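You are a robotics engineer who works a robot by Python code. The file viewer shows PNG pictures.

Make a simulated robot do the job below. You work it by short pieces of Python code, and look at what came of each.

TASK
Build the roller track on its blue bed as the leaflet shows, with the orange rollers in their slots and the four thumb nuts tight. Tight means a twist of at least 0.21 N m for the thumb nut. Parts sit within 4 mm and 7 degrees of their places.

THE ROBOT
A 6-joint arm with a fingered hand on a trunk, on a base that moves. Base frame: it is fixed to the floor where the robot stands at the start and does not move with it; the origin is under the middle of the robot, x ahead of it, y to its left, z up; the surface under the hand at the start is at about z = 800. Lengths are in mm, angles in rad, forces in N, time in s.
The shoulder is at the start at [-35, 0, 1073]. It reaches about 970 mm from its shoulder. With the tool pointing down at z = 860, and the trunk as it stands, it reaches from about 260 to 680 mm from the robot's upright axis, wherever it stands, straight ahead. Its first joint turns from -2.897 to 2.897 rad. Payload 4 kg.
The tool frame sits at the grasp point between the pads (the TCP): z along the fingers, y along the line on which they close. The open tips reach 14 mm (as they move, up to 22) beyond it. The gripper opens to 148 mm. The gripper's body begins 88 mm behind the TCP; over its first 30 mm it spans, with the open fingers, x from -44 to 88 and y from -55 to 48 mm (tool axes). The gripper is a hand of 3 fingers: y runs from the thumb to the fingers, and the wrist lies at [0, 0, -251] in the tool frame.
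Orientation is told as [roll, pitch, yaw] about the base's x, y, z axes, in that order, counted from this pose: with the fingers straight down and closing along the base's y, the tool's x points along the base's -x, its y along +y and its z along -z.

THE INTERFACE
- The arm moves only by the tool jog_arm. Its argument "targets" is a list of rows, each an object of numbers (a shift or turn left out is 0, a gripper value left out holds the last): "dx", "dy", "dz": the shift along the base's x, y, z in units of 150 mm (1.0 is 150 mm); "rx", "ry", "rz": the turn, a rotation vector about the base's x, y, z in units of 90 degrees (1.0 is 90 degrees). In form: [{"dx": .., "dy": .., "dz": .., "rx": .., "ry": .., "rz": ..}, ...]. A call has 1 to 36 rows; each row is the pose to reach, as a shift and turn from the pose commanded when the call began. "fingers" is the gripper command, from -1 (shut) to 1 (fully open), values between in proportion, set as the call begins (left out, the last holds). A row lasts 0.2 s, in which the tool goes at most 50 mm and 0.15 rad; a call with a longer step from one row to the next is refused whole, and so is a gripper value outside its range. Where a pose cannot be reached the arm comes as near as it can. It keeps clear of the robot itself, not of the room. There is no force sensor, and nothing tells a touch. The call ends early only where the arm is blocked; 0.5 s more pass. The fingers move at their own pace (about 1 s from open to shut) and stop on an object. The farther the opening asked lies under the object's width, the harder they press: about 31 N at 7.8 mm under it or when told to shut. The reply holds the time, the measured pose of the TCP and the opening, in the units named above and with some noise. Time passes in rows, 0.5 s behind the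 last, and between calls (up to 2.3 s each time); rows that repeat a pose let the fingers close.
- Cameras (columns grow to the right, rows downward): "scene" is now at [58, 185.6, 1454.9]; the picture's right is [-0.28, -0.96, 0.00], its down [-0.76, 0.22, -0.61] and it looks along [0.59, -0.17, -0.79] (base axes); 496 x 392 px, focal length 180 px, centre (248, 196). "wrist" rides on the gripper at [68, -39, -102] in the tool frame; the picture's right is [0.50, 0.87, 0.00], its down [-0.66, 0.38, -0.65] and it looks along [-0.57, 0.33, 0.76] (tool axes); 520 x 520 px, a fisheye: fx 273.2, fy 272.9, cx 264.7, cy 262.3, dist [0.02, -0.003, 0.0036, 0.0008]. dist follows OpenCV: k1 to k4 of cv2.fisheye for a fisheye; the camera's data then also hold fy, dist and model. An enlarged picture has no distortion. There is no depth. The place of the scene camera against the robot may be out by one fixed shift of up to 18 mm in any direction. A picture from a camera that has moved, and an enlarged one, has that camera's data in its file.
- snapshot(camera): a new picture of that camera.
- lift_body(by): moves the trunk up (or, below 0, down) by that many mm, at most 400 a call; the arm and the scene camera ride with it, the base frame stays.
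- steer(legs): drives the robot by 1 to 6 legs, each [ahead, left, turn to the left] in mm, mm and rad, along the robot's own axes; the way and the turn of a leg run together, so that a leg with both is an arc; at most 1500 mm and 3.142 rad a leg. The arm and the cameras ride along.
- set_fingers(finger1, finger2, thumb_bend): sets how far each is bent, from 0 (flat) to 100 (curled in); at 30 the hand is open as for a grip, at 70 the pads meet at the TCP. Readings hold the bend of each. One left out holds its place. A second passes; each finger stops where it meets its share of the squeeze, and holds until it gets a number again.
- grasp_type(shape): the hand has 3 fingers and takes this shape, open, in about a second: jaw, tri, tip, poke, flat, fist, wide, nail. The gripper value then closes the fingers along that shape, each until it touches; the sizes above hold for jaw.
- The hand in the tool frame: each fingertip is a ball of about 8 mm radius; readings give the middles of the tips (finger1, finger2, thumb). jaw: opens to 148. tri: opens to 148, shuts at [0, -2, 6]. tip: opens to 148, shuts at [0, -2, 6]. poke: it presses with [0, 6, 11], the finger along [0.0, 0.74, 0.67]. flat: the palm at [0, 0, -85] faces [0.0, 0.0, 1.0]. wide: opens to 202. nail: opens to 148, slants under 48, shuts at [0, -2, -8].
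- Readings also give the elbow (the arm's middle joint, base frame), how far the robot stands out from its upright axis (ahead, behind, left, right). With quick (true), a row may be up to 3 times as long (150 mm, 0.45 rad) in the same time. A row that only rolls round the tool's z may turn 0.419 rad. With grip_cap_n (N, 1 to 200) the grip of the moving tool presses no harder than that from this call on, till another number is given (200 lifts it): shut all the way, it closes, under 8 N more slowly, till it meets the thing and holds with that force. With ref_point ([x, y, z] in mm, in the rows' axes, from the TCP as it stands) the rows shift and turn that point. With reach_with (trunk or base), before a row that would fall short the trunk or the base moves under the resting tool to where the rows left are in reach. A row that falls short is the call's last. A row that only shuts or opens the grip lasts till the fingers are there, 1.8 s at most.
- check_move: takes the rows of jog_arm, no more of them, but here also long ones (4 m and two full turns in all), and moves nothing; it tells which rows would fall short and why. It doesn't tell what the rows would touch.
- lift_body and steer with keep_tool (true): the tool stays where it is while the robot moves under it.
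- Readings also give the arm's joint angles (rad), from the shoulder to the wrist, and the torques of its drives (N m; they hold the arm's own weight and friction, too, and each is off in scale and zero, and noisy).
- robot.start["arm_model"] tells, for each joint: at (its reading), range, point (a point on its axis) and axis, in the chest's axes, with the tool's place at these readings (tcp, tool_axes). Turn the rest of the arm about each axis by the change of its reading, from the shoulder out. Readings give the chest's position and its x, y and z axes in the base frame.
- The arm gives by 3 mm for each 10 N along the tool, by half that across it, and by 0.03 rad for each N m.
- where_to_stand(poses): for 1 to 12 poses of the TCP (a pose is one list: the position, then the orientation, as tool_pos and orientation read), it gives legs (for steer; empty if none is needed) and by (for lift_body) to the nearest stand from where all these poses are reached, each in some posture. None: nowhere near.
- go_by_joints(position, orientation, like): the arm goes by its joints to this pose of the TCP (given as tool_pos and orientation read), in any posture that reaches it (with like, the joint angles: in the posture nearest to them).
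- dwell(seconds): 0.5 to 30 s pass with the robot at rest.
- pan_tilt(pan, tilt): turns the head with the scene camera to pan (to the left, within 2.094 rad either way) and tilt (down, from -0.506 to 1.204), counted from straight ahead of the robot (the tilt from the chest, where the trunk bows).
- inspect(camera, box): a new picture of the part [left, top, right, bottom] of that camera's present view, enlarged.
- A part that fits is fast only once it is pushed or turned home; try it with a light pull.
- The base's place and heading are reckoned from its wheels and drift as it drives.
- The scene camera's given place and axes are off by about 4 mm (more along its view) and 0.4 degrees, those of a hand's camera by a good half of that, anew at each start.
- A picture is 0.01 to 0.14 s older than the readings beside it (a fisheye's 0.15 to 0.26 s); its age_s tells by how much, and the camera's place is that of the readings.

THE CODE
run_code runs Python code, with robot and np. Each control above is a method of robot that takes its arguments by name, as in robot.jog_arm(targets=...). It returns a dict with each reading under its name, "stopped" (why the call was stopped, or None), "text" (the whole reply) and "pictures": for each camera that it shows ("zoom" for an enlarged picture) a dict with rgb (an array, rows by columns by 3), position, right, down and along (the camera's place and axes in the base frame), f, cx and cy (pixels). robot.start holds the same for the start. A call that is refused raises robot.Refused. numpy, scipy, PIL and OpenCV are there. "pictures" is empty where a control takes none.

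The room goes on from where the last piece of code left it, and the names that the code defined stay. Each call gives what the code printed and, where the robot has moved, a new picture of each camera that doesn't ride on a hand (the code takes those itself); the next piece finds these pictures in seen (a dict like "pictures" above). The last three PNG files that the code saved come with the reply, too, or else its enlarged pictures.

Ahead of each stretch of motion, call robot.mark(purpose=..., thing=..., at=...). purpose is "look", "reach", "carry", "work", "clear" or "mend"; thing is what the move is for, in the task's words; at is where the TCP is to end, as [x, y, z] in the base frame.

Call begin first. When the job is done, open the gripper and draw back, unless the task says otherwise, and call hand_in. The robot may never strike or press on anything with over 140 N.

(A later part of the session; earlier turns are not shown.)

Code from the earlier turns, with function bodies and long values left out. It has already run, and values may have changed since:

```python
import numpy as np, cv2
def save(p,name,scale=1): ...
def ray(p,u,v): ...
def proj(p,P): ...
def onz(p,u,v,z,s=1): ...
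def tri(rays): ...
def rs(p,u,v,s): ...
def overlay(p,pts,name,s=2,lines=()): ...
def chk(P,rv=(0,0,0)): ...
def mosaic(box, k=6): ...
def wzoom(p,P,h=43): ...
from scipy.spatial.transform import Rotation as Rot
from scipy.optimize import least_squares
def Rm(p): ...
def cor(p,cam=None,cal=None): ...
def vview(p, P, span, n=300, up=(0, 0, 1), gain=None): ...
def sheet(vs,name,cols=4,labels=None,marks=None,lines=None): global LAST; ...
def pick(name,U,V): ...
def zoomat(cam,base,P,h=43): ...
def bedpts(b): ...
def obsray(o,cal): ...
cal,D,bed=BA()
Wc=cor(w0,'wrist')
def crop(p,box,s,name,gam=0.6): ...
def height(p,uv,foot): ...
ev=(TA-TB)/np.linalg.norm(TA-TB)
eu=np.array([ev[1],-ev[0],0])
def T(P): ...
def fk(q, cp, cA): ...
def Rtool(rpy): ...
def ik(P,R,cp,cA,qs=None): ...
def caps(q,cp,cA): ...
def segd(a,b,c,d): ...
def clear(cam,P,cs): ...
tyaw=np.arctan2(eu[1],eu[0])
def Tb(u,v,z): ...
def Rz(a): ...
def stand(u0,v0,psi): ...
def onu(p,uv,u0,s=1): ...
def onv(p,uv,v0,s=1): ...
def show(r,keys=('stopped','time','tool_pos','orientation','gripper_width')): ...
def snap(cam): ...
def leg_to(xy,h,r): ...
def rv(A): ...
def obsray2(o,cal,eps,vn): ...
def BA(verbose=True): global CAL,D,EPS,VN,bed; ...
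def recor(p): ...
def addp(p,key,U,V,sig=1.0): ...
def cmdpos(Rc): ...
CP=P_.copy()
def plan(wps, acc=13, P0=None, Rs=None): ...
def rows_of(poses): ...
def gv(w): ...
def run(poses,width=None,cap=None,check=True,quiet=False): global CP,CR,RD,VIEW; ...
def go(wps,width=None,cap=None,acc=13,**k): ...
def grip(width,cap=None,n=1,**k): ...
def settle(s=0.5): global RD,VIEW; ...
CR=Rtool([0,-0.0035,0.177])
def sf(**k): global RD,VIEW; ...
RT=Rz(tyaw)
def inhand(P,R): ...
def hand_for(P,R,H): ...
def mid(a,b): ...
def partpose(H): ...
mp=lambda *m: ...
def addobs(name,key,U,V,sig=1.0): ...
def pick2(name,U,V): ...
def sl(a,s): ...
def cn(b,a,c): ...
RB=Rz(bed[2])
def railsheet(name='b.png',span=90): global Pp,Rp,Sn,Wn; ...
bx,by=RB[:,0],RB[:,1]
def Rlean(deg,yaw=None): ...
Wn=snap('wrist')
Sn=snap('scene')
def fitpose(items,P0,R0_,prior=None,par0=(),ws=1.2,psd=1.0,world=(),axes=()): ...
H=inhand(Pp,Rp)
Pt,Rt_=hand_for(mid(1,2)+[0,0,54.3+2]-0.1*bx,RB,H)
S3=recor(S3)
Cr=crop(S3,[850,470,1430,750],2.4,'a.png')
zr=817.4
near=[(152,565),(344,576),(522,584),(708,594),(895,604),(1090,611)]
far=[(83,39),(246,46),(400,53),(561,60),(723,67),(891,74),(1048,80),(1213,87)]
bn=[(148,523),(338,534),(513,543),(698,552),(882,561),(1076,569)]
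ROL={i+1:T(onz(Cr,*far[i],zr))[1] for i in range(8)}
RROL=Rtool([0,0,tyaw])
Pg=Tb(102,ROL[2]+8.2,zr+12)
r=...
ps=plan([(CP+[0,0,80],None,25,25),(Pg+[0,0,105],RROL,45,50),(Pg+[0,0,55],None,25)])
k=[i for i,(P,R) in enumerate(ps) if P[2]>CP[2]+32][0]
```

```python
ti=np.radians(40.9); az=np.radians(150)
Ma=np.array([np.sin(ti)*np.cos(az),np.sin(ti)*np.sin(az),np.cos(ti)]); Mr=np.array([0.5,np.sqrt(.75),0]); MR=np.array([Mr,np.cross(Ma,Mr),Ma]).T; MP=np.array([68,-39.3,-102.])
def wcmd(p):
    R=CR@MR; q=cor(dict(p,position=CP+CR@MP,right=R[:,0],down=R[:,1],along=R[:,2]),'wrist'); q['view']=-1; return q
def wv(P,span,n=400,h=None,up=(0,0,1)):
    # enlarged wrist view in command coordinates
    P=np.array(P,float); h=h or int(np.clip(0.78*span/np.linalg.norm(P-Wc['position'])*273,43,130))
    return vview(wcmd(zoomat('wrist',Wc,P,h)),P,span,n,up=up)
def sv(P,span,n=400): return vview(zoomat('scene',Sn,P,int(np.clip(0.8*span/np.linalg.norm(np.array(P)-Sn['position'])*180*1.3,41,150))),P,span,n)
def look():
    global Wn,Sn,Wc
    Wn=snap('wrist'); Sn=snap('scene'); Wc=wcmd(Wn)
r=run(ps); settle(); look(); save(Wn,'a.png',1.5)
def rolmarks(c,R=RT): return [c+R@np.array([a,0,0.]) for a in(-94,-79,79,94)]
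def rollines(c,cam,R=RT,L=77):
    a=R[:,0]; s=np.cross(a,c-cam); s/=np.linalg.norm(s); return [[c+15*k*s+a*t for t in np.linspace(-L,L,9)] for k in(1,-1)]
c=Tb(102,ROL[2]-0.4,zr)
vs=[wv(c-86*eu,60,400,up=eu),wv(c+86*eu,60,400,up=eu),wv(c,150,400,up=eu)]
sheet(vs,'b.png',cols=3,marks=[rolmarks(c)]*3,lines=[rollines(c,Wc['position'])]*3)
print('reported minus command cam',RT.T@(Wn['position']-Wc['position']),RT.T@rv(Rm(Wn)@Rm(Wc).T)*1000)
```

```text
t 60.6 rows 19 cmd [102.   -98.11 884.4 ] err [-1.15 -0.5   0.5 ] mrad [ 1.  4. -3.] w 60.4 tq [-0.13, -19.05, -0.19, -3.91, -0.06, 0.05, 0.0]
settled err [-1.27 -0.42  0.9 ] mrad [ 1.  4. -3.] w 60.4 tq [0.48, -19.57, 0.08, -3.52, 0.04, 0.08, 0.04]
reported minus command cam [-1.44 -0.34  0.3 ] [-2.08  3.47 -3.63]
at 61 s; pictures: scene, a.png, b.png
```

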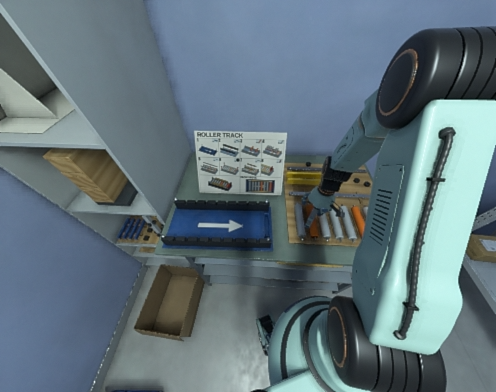

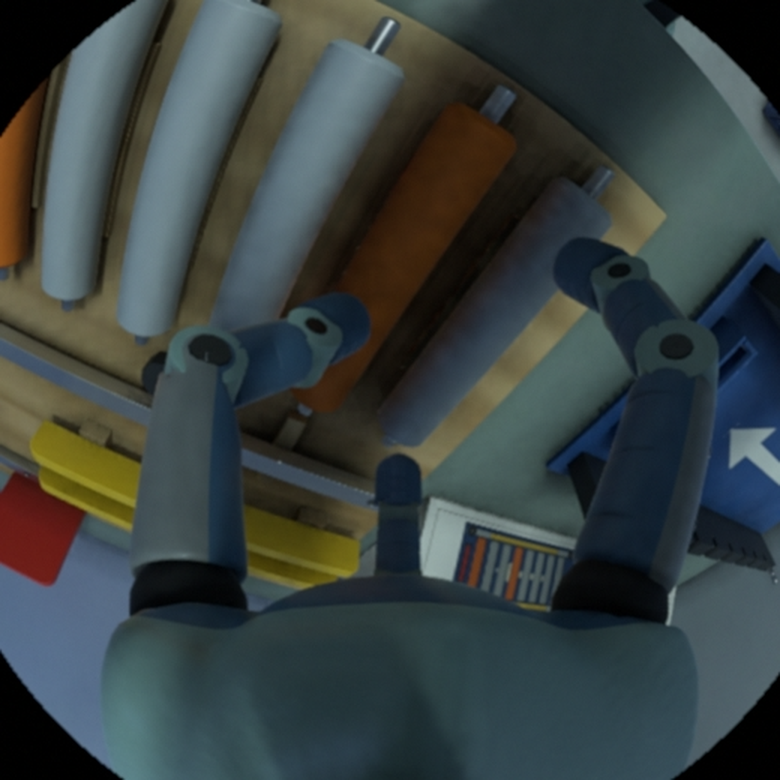

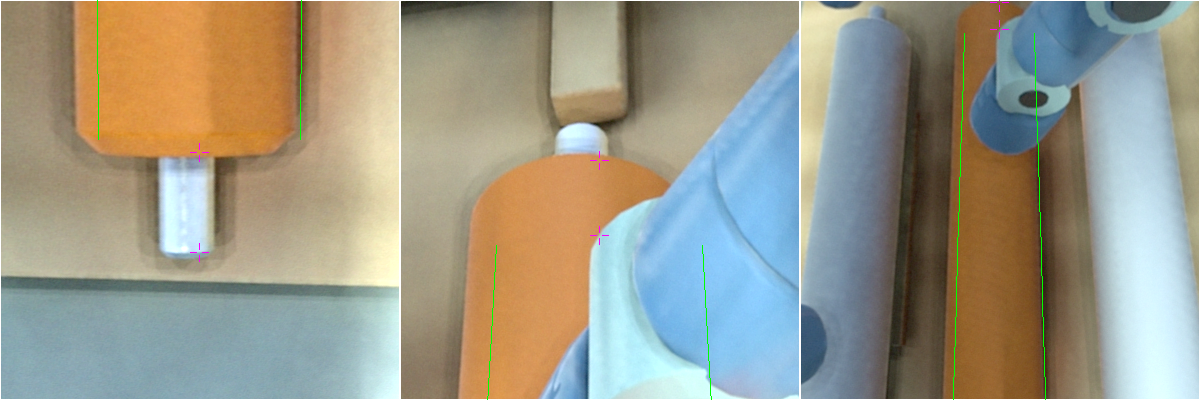

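```python
zr=818.7
Pg=Tb(102.3,-105+8.2,833)
r=go([(Pg+[0,0,25],None,12,6),(Pg,None,8)],width=50); print(r['fingertips'])
look(); c=Tb(102,-105,zr); v1=[wv(c,130,400,up=eu)]
r=grip(35); print(r['fingertips'],r['bend'])
look()
def rollines(c,cam,R=RT,L=77):
    a=R[:,0]; s=np.cross(a,c-cam); s/=np.linalg.norm(s); return [[c+16.3*k*s+a*t for t in np.linspace(-L,L,9)] for k in(1,-1)]
vs=v1+[wv(c,130,400,up=eu),wv(c-80*eu,130,400,up=eu),sv(c,200),sv(c,80),wv(c+80*eu,130,400,up=eu)]
sheet(vs,'b.png',cols=3,marks=[rolmarks(c)]*6)
```

```text
t 62.9 rows 7 cmd [102.3 -96.8 833. ] err [-0.49 -0.93  1.2 ] mrad [ 1.  4. -4.] w 49.9 tq [0.39, -20.17, -0.28, -2.91, 0.01, 0.04, -0.08]
[[28.6, 16.6, 6.2], [-28.3, 17.0, 6.6], [0.8, -33.0, 5.7]]
t 64.0 rows 1 cmd [102.3 -96.8 833. ] err [-0.59 -0.95  0.9 ] mrad [ 1.  4. -4.] w 37.1 tq [0.89, -20.41, -0.44, -3.2, -0.03, 0.1, 0.02]
[[5.7, 12.3, 0.8], [-8.0, 13.4, 0.4], [0.6, -27.8, 5.3]] [70.0, 70.0, 58.0]
at 64 s; pictures: scene, b.png
```

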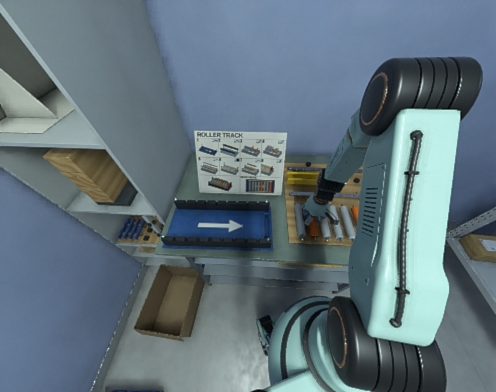

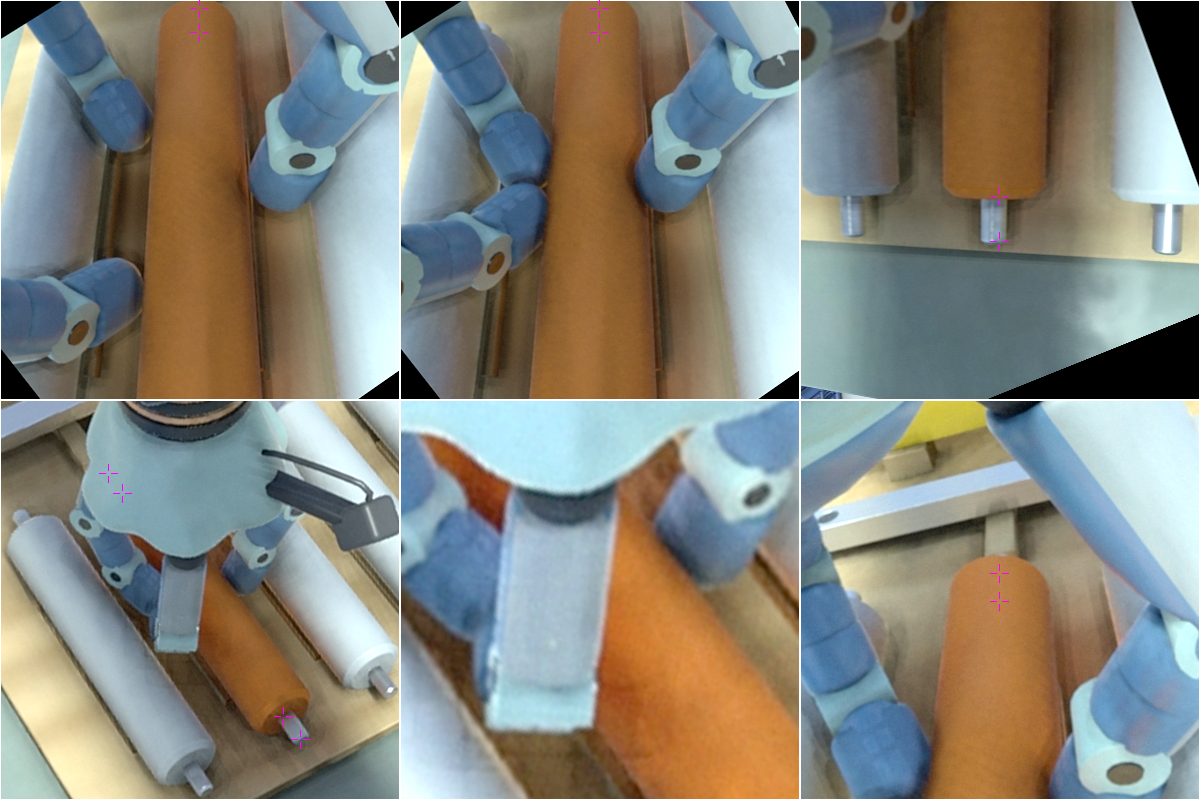

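```python
def slot(k): return (mid(1,2)+mid(3,4))/2+by*(164.5-47*(k-1))+[0,0,850.1-884.5]
robot.mark(purpose='carry',thing='first orange roller',at=(slot(5)+8*by+[0,0,18]).round().tolist())
r=go([(CP+[0,0,30],None,8)],acc=5); print(r['fingertips'],r['bend'])
look(); c=Tb(102,-105,zr+30)
vs=[wv(c,130,400,up=eu),wv(c-80*eu,70,400,up=eu),wv(c+80*eu,70,400,up=eu),sv(c,200),sv(c-80*eu,70),sv(c,80)]
sheet(vs,'b.png',cols=3,marks=[rolmarks(c)]*6)
```

```text
t 65.6 rows 6 cmd [102.3 -96.8 863. ] err [ 0.24 -1.01  0.2 ] mrad [ 1.  4. -4.] w 34.4 tq [1.0, -19.81, -0.44, -3.71, -0.02, 0.2, -0.02]
[[21.8, 12.1, 5.4], [-21.1, 12.0, 5.3], [-0.6, -24.3, 5.9]] [61.0, 61.0, 61.0]
at 66 s; pictures: scene, b.png
```

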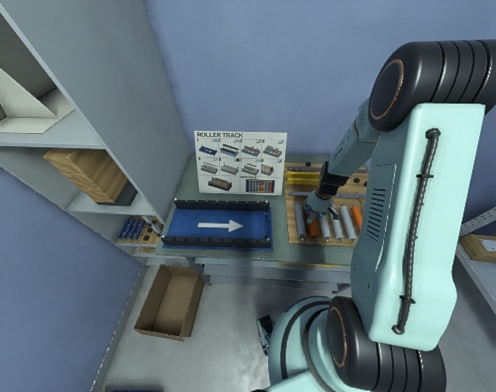

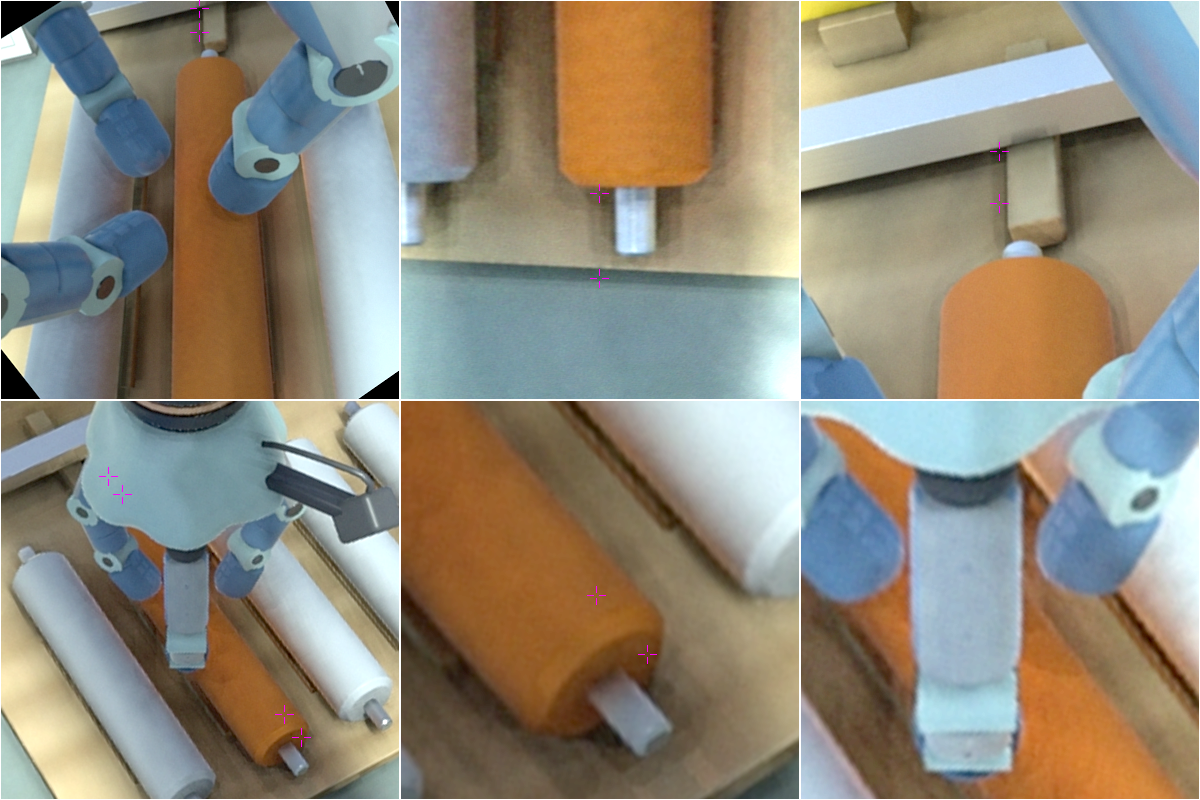

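```python
c=Tb(102,-105,zr)
vs=[wv(c-86*eu,60,400,up=eu),wv(c+86*eu,60,400,up=eu),wv(c-86*eu-50.3*ev,60,400,up=eu)]
sheet(vs,'b.png',cols=3,marks=[rolmarks(c)]*2+[rolmarks(c-50.3*ev)],lines=[rollines(c,Wc['position'])]*2+[rollines(c-50.3*ev,Wc['position'])])
```

```text
at 66 s; pictures: b.png
```

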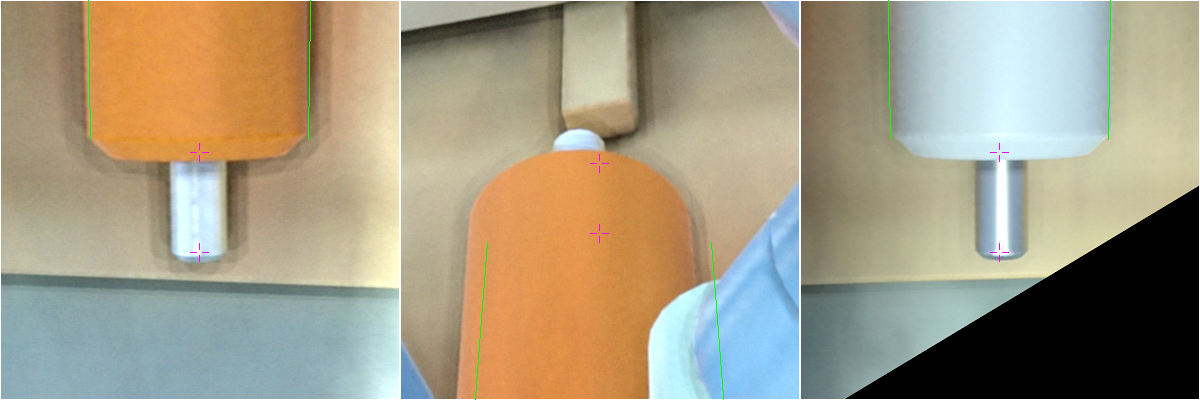

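```python
robot.mark(purpose='mend',thing='first orange roller',at=Tb(102,-95.2,823.5).round().tolist())
Pg=Tb(102,-95.2,823.5); Rg=Rtool([0,0,tyaw+0.012])
r=go([(Pg+[0,0,25],Rg,8,4),(Pg,None,8)],width=51,cap=18); print(r['fingertips'])
r=sf(finger1=61,finger2=61,thumb_bend=68)
look(); c=Tb(102,-103.5,zr)
vs=[wv(c,130,400,up=eu),wv(c-80*eu,70,400,up=eu),wv(c+80*eu,70,400,up=eu)]
sheet(vs,'b.png',cols=3,marks=[rolmarks(c)]*3)
```

```text
t 67.2 rows 6 cmd [102.  -95.2 823.5] err [ 0.   -1.28  1.2 ] mrad [1. 1. 1.] w 51.1 tq [-0.79, -19.16, -0.17, -2.75, 0.26, 0.28, -0.1]
[[29.8, 16.1, 5.4], [-28.9, 14.8, 5.9], [-0.4, -33.7, 6.1]]
t 68.5 None [[19.9, 15.5, 8.4], [-25.2, 14.1, 9.0], [0.2, -29.0, 8.6]] [60.0, 58.0, 62.0] 33.3
at 68 s; pictures: scene, b.png
```

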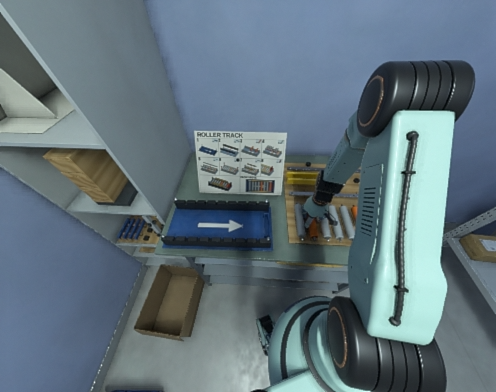

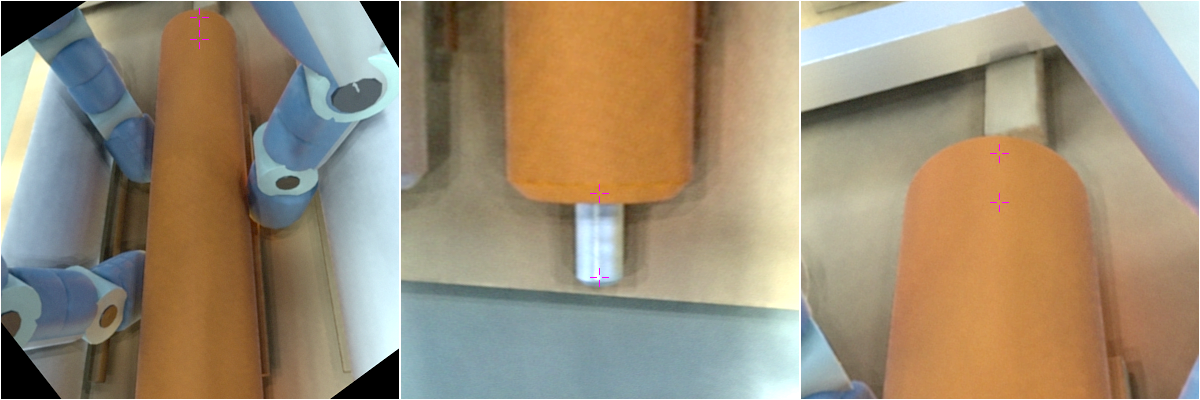

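```python
robot.mark(purpose='carry',thing='first orange roller',at=(slot(5)+8*by+[0,0,8]).round().tolist())
H=inhand(Tb(101.3,-103.3,zr),RT)
r=go([(CP+[0,0,40],None,12)],acc=6); print(r['fingertips'],r['bend'])
look(); c,Rp=partpose(H)
vs=[wv(c,130,400,up=eu),wv(c-80*eu,70,400,up=eu),wv(c+80*eu,70,400,up=eu),sv(c,200),sv(c-80*eu,70),sv(c,80)]
sheet(vs,'b.png',cols=3,marks=[rolmarks(c)]*6,lines=[rollines(c,v['position']) for v in vs])
```

```text
t 70.0 rows 6 cmd [102.  -95.2 863.5] err [-1.11 -2.49  0.7 ] mrad [-2.  1.  2.] w 31.7 tq [1.17, -19.4, -0.28, -3.98, 0.0, 0.25, -0.02]
[[17.5, 15.1, 9.9], [-24.6, 16.5, 10.0], [0.0, -27.6, 9.4]] [61.0, 57.0, 62.0]
at 70 s; pictures: scene, b.png
```

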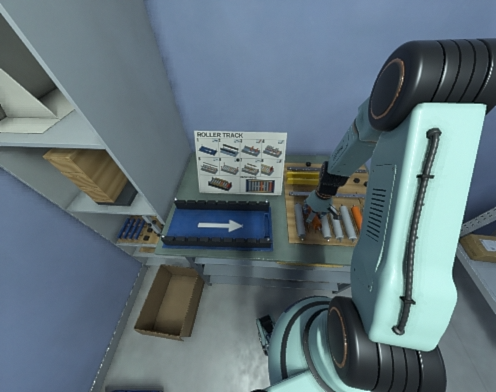

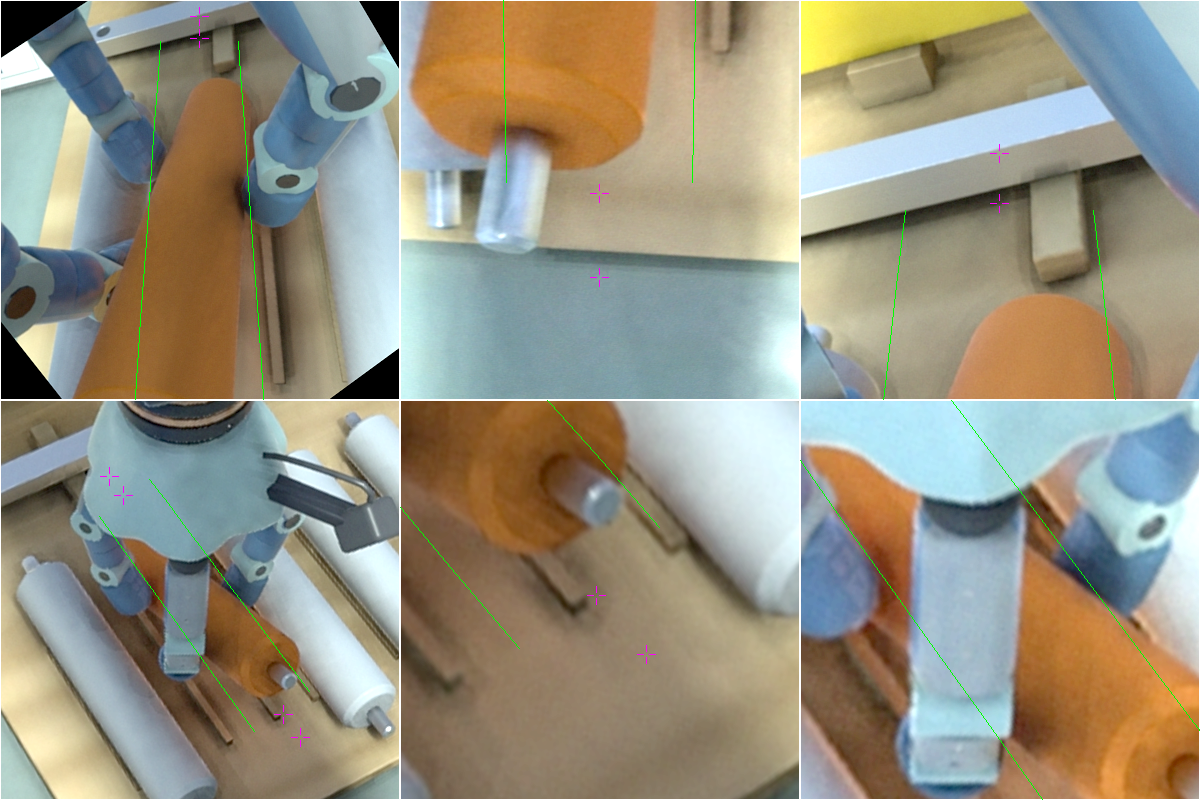

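```python
def pk(n,U,V): return pick(n,U,V)[1:]
n='b.png'
Pn,e=tri([pk(n,507,243),pk(n,601,500)]); print('near axle end',T(Pn),e)
Pb,e=tri([pk(n,524,143),pk(n,562,473)]); print('near body end',T(Pb),e)
a=wv(Tb(180,-105,820),90,600,up=eu); b=wv(c,200,600,h=150,up=eu); sheet([a,b],'a.png',cols=2,marks=[[Tb(181,-103,818.7)],None])
```

```text
near axle end [  19.46 -101.91  893.45] [0.31, 0.31]
near body end [  31.48 -102.03  887.46] [0.67, 0.67]
at 70 s; pictures: a.png
```

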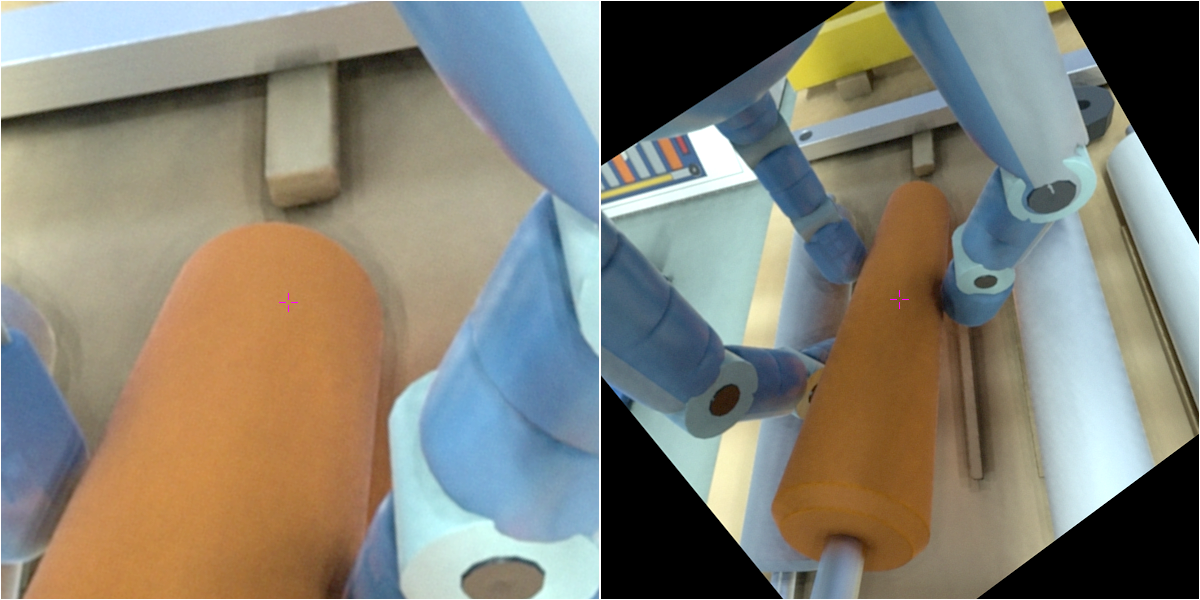

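```python
robot.mark(purpose='mend',thing='first orange roller',at=Tb(102,-95,821).round().tolist())
r=go([(Tb(102,-94.5,824),None,10)],acc=6); print(r['fingertips'],r['bend'])
r=run([(CP.copy(),CR)]+plan([(Tb(102,-95,821),None,3)]),width=50); print(r['fingertips'],r['bend'])
look(); c=Tb(102,-103.3,zr)
vs=[wv(c,130,400,up=eu),wv(c-80*eu,70,400,up=eu),wv(c+80*eu,70,400,up=eu)]
sheet(vs,'b.png',cols=3,marks=[rolmarks(c)]*3,lines=[rollines(c,v['position']) for v in vs])
```

```text
t 71.6 rows 6 cmd [102.  -94.5 824. ] err [-0.05 -1.69  3.1 ] mrad [-2. -7. -1.] w 31.2 tq [-1.25, -16.04, -0.45, -1.48, 0.08, 0.31, -0.15]
[[15.7, 15.2, 9.2], [-23.9, 17.1, 11.2], [0.0, -27.6, 9.4]] [61.0, 58.0, 62.0]
t 74.5 rows 3 cmd [102. -95. 821.] err [ 0.51 -0.89  3.6 ] mrad [-2. -2. -4.] w 49.5 tq [-1.78, -16.2, -0.24, -1.89, 0.0, 0.36, -0.09]
[[27.5, 14.7, 6.2], [-26.8, 15.1, 5.4], [-0.1, -33.5, 6.2]] [57.0, 57.0, 56.0]
at 74 s; pictures: scene, b.png
```

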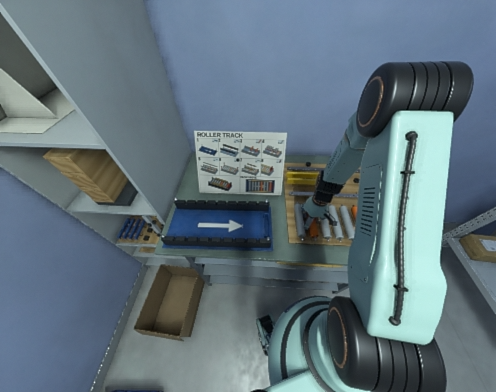

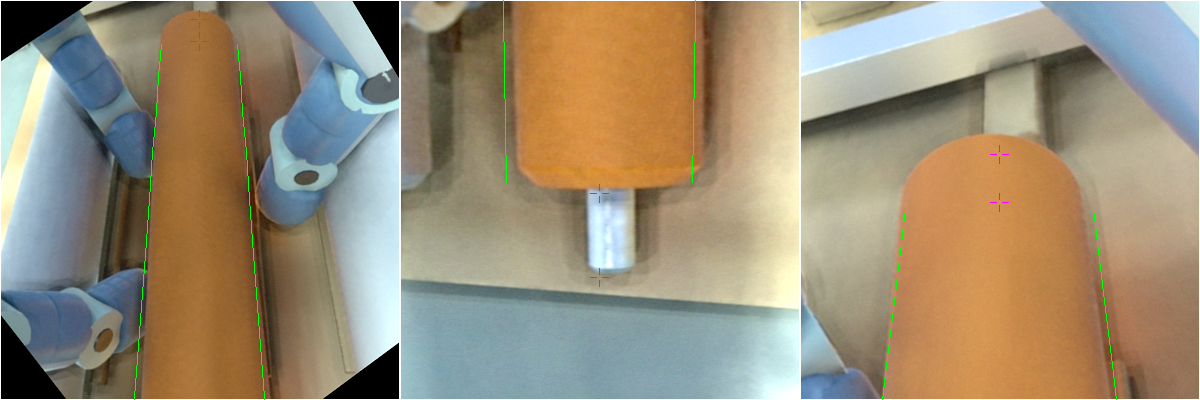

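```python
r=run([(Tb(102.7,-95,823.5),CR)]*2,width=0,cap=20); print(r['fingertips'],r['bend'])
r=grip(0); print(r['fingertips'],r['bend'])
robot.mark(purpose='carry',thing='first orange roller',at=(slot(5)+8*by+[0,0,8]).round().tolist())
H=inhand(Tb(102.5,-103.5,zr),RT)
r=go([(CP+[0,0,25],None,8)],acc=5); print(r['fingertips'],r['bend'])
def rolsheet(name='b.png'):
    global c,Rp
    look(); c,Rp=partpose(H); a=Rp[:,0]
    vs=[wv(c,130,400,up=eu),wv(c-80*a,70,400,up=eu),wv(c+80*a,70,400,up=eu),sv(c,200),sv(c-80*a,70),sv(c+80*a,70)]
    sheet(vs,name,cols=3,marks=[rolmarks(c,Rp)]*6,lines=[rollines(c,v['position'],Rp) for v in vs])
rolsheet()
```

```text
t 75.4 rows 2 cmd [102.7 -95.  823.5] err [ 0.99 -0.08 -0.4 ] mrad [-2. -2.  0.] w 39.8 tq [0.59, -18.67, -0.31, -1.97, 0.03, 0.46, -0.18]
[[20.6, 11.7, 5.8], [-23.3, 12.5, 6.8], [-0.2, -31.8, 6.0]] [61.0, 60.0, 57.0]
t 76.1 rows 1 cmd [102.7 -95.  823.5] err [-1.6   2.01  0.6 ] mrad [2. 2. 2.] w 30.7 tq [2.34, -19.08, -0.37, -3.5, -0.2, -0.37, 0.09]
[[16.2, 11.1, 8.1], [-17.1, 10.5, 6.9], [0.0, -32.7, 6.9]] [63.0, 63.0, 57.0]
t 77.8 rows 6 cmd [102.7 -95.  848.5] err [ 0.7  -1.35  1.  ] mrad [0. 1. 2.] w 25.0 tq [0.53, -20.8, -0.13, -3.92, -0.01, 0.07, 0.01]
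[[5.2, 6.3, 5.7], [-6.5, 7.0, 5.7], [-0.1, -32.9, 5.7]] [70.0, 70.0, 56.0]
at 78 s; pictures: scene, b.png
```

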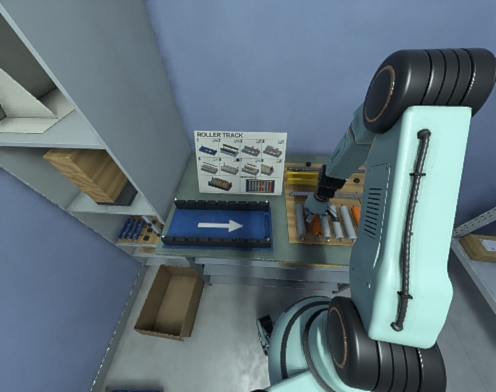

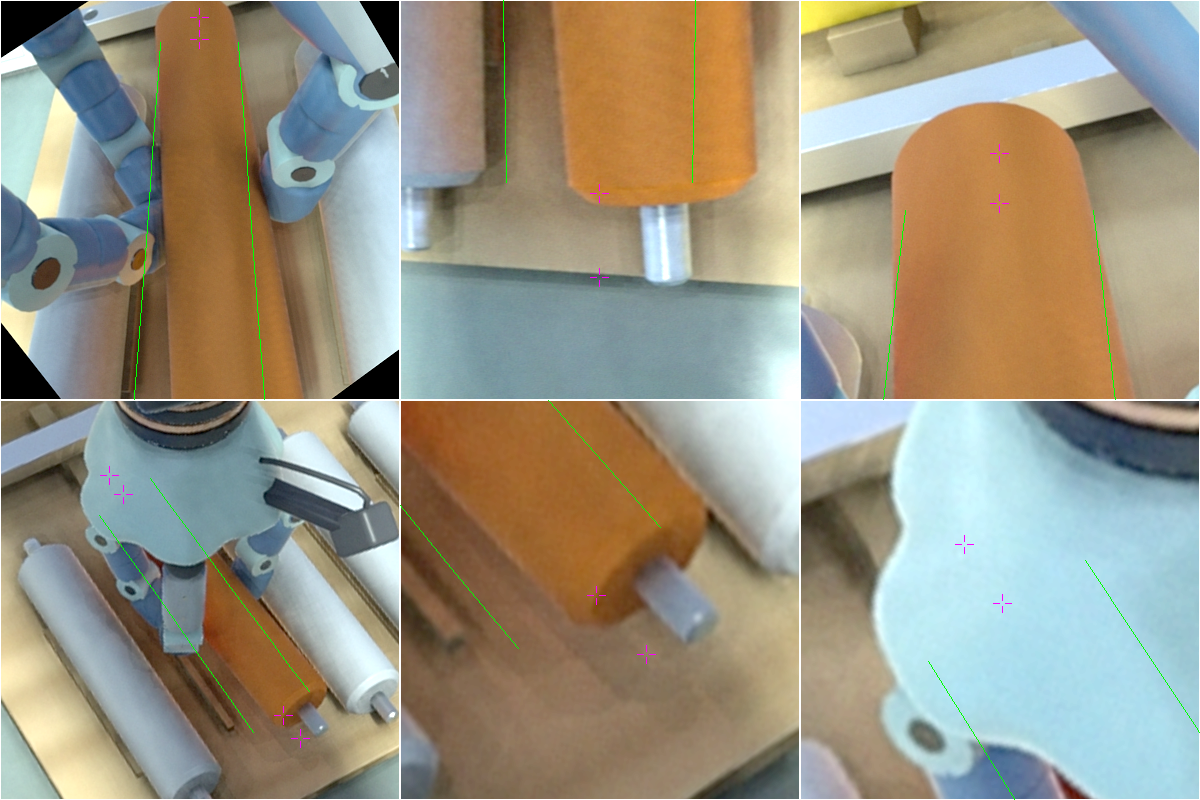

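```python
RR=16.3; AX=94.0; BD=79.5
def fitrol(sil,pts,c0,R0_):
    S=[pick(*s)[1:] for s in sil]; Pt=[(pick(n_,U,V),a) for n_,U,V,a in pts]
    def get(x): return c0+x[:3],R0_@Rot.from_rotvec([0,x[3],x[4]]).as_matrix()
    def res(x):
        c,R=get(x); a=R[:,0]; r=[]
        for o,d in S: nn=np.cross(d,a); r.append((abs((c-o)@nn)/np.linalg.norm(nn)-RR)/0.2)
        for (v,o,d),t in Pt: r+=list(np.cross(c+a*t-o,d)/(0.3 if v['src']['cam']=='wrist' else 1.0))
        return np.r_[r,x[:3]/20,x[3:]/0.5]
    s=least_squares(res,np.zeros(5)); c,R=get(s.x); sd=np.sqrt(np.diag(np.linalg.inv(s.jac.T@s.jac)))
    print('roller',T(c),'axis vs bed',(RB.T@R[:,0]*1000).round(0),'in hand',CR.T@(c-CP),'sd',sd[:3],(sd[3:]*1000).round(0),'res',s.fun[:-5].round(1)); return c,R
n='b.png'
c,Rp=fitrol([(n,553,20),(n,749,20),(n,567,170),(n,757,165),(n,892,200),(n,1090,190),(n,891,380),(n,1130,380),(n,169,390),(n,300,390)],[(n,667,277,-AX),(n,701,627,-AX),(n,664,200,-BD)],c,Rp); H=inhand(c,Rp)
def hand_for_axis(P,a,H):
    # keep the hand as upright as the roller's axis allows
    ah=H[1][:,0]; Rn=Rtool([0,0,bed[2]]); w=Rn@ah; yaw=np.arctan2(a[1],a[0])-np.arctan2(w[1],w[0]); Rn=Rz(yaw)@Rn; w=Rn@ah
    k=np.cross(w,a); Rh=Rot.from_rotvec(k/max(np.linalg.norm(k),1e-9)*np.arcsin(np.linalg.norm(k))).as_matrix()@Rn; return P-Rh@H[0],Rh
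Pt,Rt_=hand_for_axis(slot(5)+[0,0,38],bx,H); print(T(Pt))
r=go([(np.r_[CP[:2],915],None,30,40),(np.r_[Pt[:2],918],Rt_,45,25),(Pt,None,20)],acc=10); print(r['fingertips']); settle()
rolsheet(); save(Wn,'a.png',1.5)
```

```text
roller [ 101.85 -108.5   845.08] axis vs bed [997.  40.  60.] in hand [  1.02 -13.49   3.42] sd [0.24 0.11 0.44] [7. 2.] res [-0.7 -0.2 -1.1  0.9 -0.7  1.3  0.8 -1.5  1.5 -1.7 -0.  -0.8 -0.2 -1.3 -1.  -0.1 -1.2  1.1  0.3]
[ 64.45 289.38 891.4 ]
t 81.4 rows 16 cmd [ 64.45 289.38 891.4 ] err [-0.96 -1.46 -1.8 ] mrad [-1. -1. -0.] w 25.2 tq [-1.64, -23.89, -0.61, -5.13, -0.04, 0.12, 0.02]
[[5.2, 6.3, 5.7], [-6.1, 6.2, 6.0], [0.4, -32.2, 6.4]]
settled err [-0.96 -1.46 -1.6 ] mrad [-3. -3. -0.] w 25.2 tq [-1.11, -23.15, 0.01, -5.05, 0.07, 0.21, -0.07]
at 82 s; pictures: scene, b.png, a.png
```

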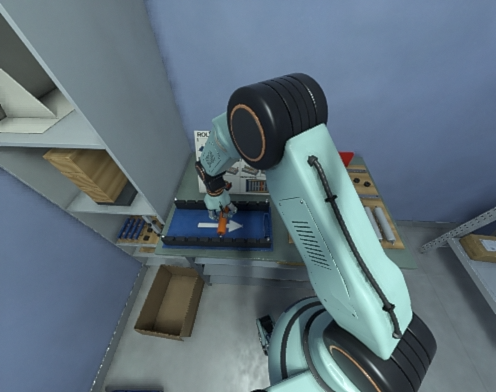

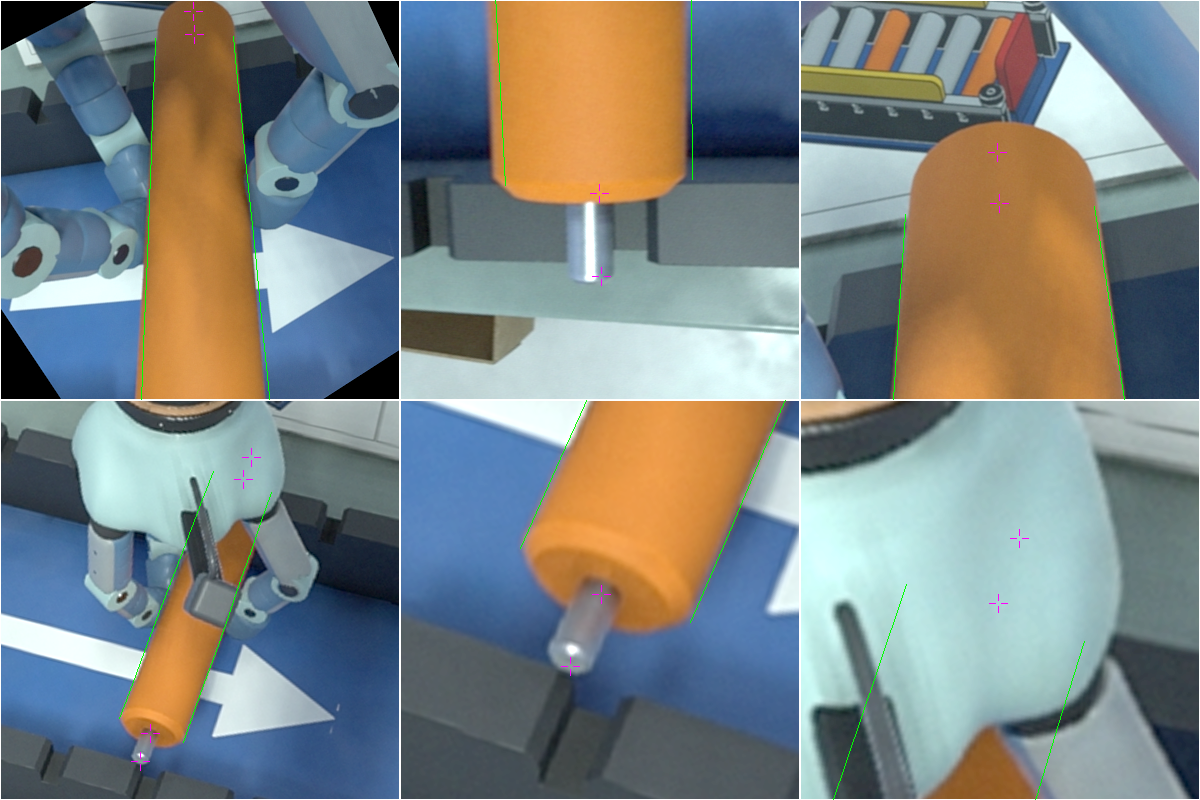

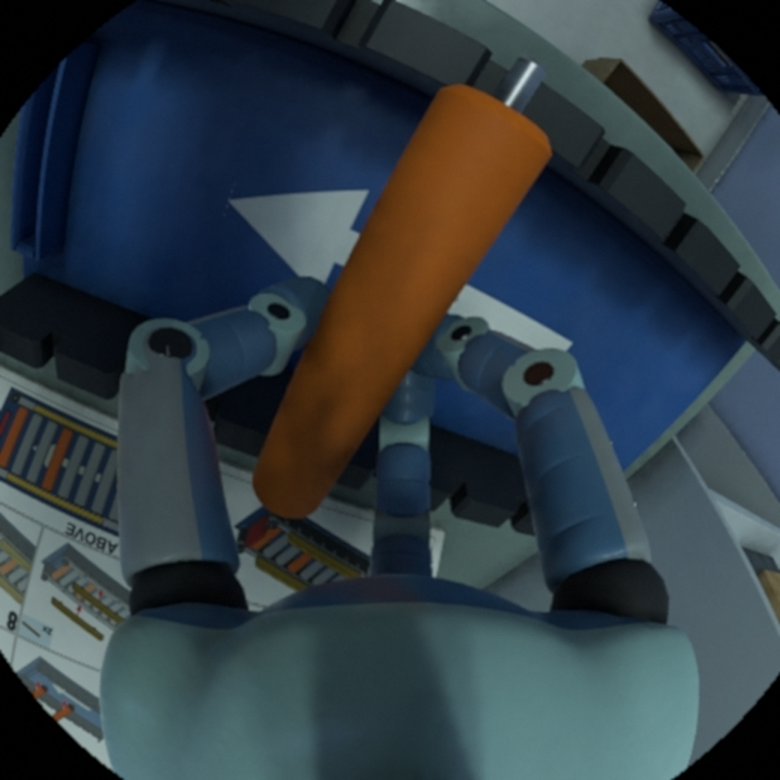

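```python
c,Rp=fitrol([(n,489,20),(n,687,20),(n,493,170),(n,686,170),(n,907,220),(n,1097,220),(n,892,380),(n,1120,380),(n,137,390),(n,266,390)],[(n,590,276,-AX),(n,570,658,-AX),(n,589,197,-BD)],c,Rp); H=inhand(c,Rp)
ZT=858.8
def slotlines(k):
    s=slot(k); s[2]=ZT; L=[]
    for side in(-1,1):
        for b in(81.3,98.7):
            L.append([s+side*b*bx+a*by+[0,0,z] for a,z in[(-39.25,0),(-7.75,0),(-4.5,-3.25),(-4.5,-12.7),(4.5,-12.7),(4.5,-3.25),(7.75,0),(39.25,0)]])
    return L
def slotsheet(k,name='c.png'):
    s=slot(k); vs=[wv(s-86*bx+[0,0,8],70,500,up=eu),wv(s+86*bx+[0,0,5]+20*by,110,500,up=eu),sv(s-86*bx+[0,0,12],70,500)]
    sheet(vs,name,cols=3,lines=[slotlines(k)]*3,marks=[[]]*3)
slotsheet(5)
```

```text
roller [ 63.31 276.54 888.15] axis vs bed [1000.   -7.  -22.] in hand [  0.59 -12.86   3.34] sd [0.24 0.12 0.43] [7. 2.] res [-0.7  0.4  0.8 -0.2 -0.1 -0.1  0.5 -0.2 -1.1  1.   1.2 -0.9 -0.5 -0.9  0.2 -0.4  1.2  0.7  0. ]
at 82 s; pictures: c.png
```

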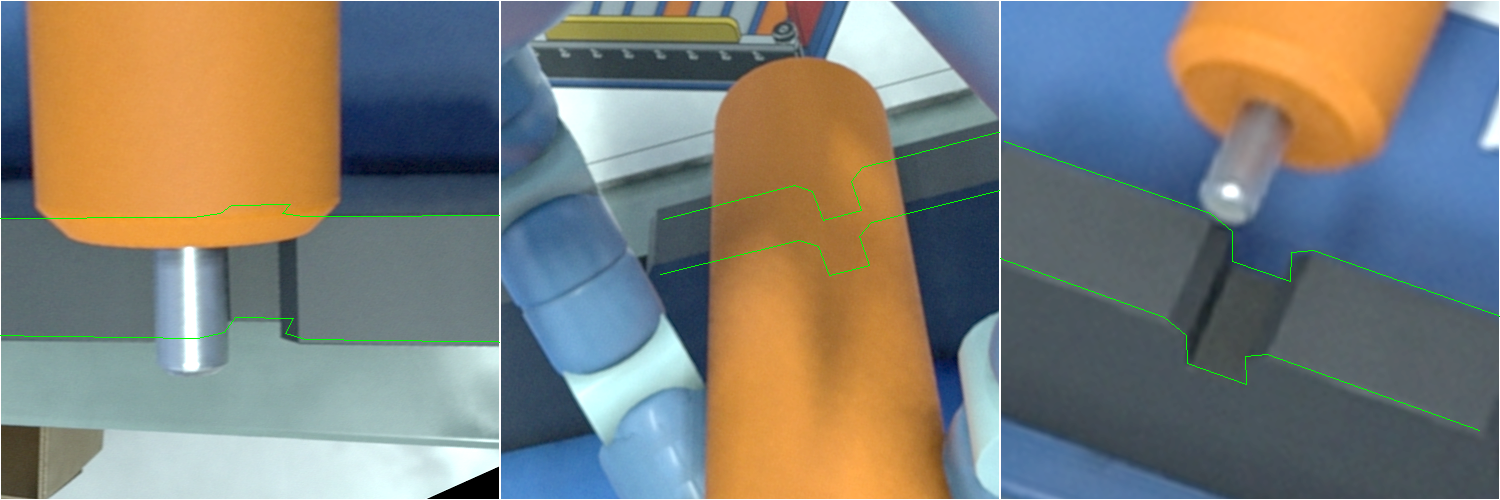

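```python
Pt,Rt_=hand_for_axis(slot(5)+[0,0,0.8],bx,H)
r=go([(Pt+[0,0,26],Rt_,8,4),(Pt,None,7)],acc=6); print(r['fingertips'])
rolsheet()
```

```text
t 83.7 rows 7 cmd [ 63.85 288.76 854.18] err [-0.6  -0.58 -0.28] mrad [-1. -1.  1.] w 25.1 tq [-1.03, -23.84, -0.5, -3.55, -0.04, 0.38, -0.03]
[[3.6, 6.4, 5.0], [-6.4, 7.1, 6.3], [0.4, -31.5, 5.3]]
at 84 s; pictures: scene, b.png
```

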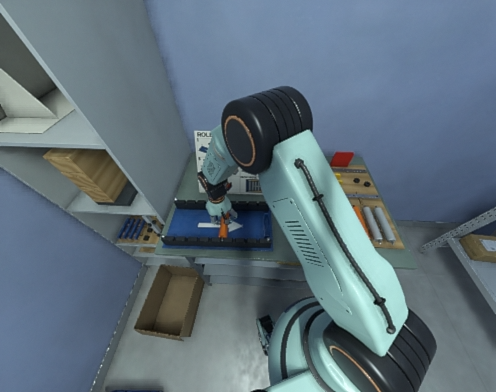

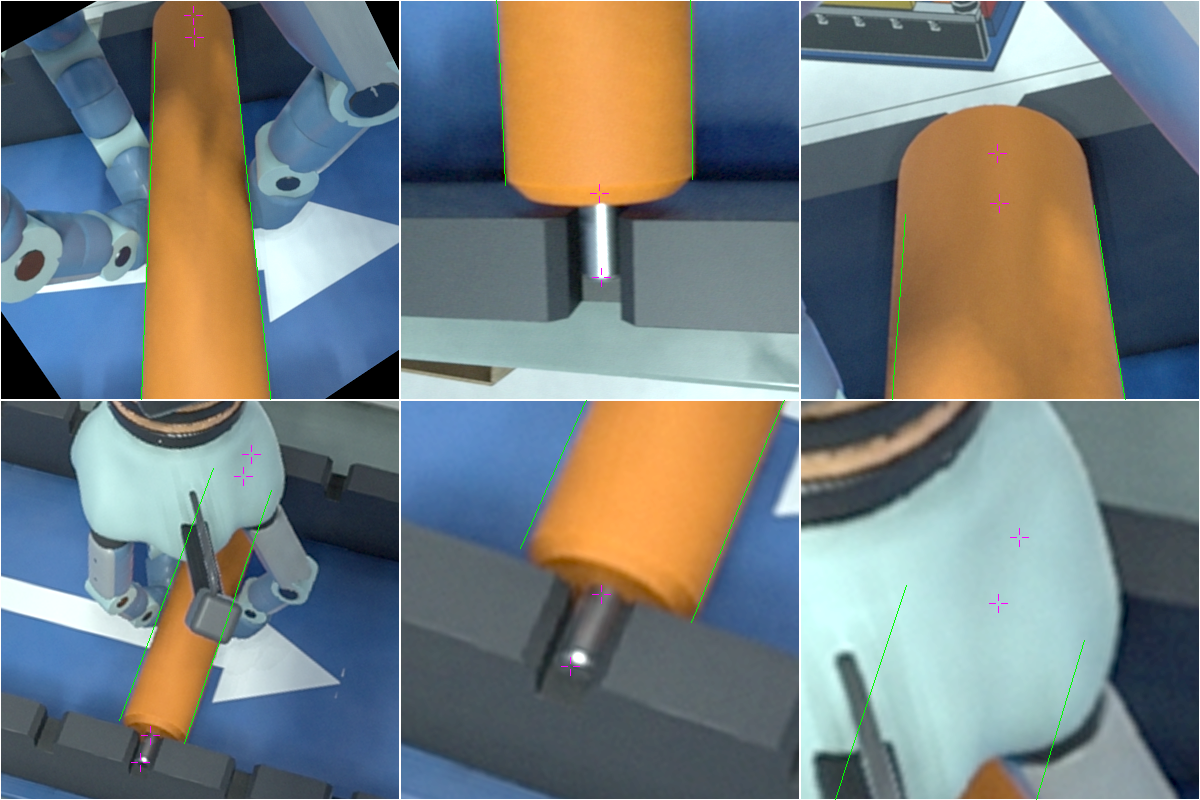

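```python
ROL={1:-52.3,2:-106.2,3:-156.5,4:-208.6,5:-260.8,6:-314.9,7:-364.9,8:-417.3}
def release_and_reach(i,thing,hover=None,du=0.0,dv=1.2):
    Pg=Tb(102.3+du,ROL[i]+dv+8.4,824.5); y=(CR.T@(partpose(H)[0]-CP))[1]; sh=CR[:,1]*(y+8.4); sh[2]=0
    robot.mark(purpose='reach',thing=thing,at=Pg.round().tolist())
    P1=CP+sh; ps=[(CP+0.5*sh,CR),(P1,CR)]
    wp=[(P1+[0,0,30],None,15,10),(np.r_[P1[:2],925],None,35,35),(np.r_[Pg[:2],925],RROL,47,45)]
    wp+=[(Pg+[0,0,hover],None,25)] if hover else [(Pg+[0,0,32],None,25,8),(Pg,None,9)]
    return run(ps+plan(wp,P0=P1),width=51),Pg
r,Pg=release_and_reach(6,'second orange roller',hover=42); print(r['fingertips'])
settle(); look()
c=Tb(102,ROL[6]+1.2,zr); s=slot(5)
vs=[wv(c-86*eu,60,400,up=eu),wv(c+86*eu,60,400,up=eu),wv(c-86*eu-50*ev,60,400,up=eu),sv(s-86*bx,60),sv(s+86*bx,60),sv(s,260)]
sheet(vs,'b.png',cols=3,marks=[rolmarks(c)]*2+[rolmarks(c-50*ev)]+[rolmarks(s,RB)]*3,lines=[rollines(c,Wc['position'])]*2+[rollines(c-50*ev,Wc['position'])]+[rollines(s,Sn['position'],RB)]*3)
```

```text
t 88.9 rows 23 cmd [ 102.3 -305.3  866.5] err [ 0.25 -0.68 -1.3 ] mrad [ 3. -1. -2.] w 52.0 tq [1.2, -21.85, -0.41, -3.99, -0.07, 0.1, 0.04]
[[29.1, 17.5, 6.1], [-29.3, 17.5, 5.9], [-0.2, -34.4, 6.0]]
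settled err [ 0.12 -1.1  -1.2 ] mrad [ 3. -1. -2.] w 52.0 tq [0.85, -22.31, -0.1, -4.33, -0.04, 0.18, -0.02]
at 89 s; pictures: scene, b.png
```

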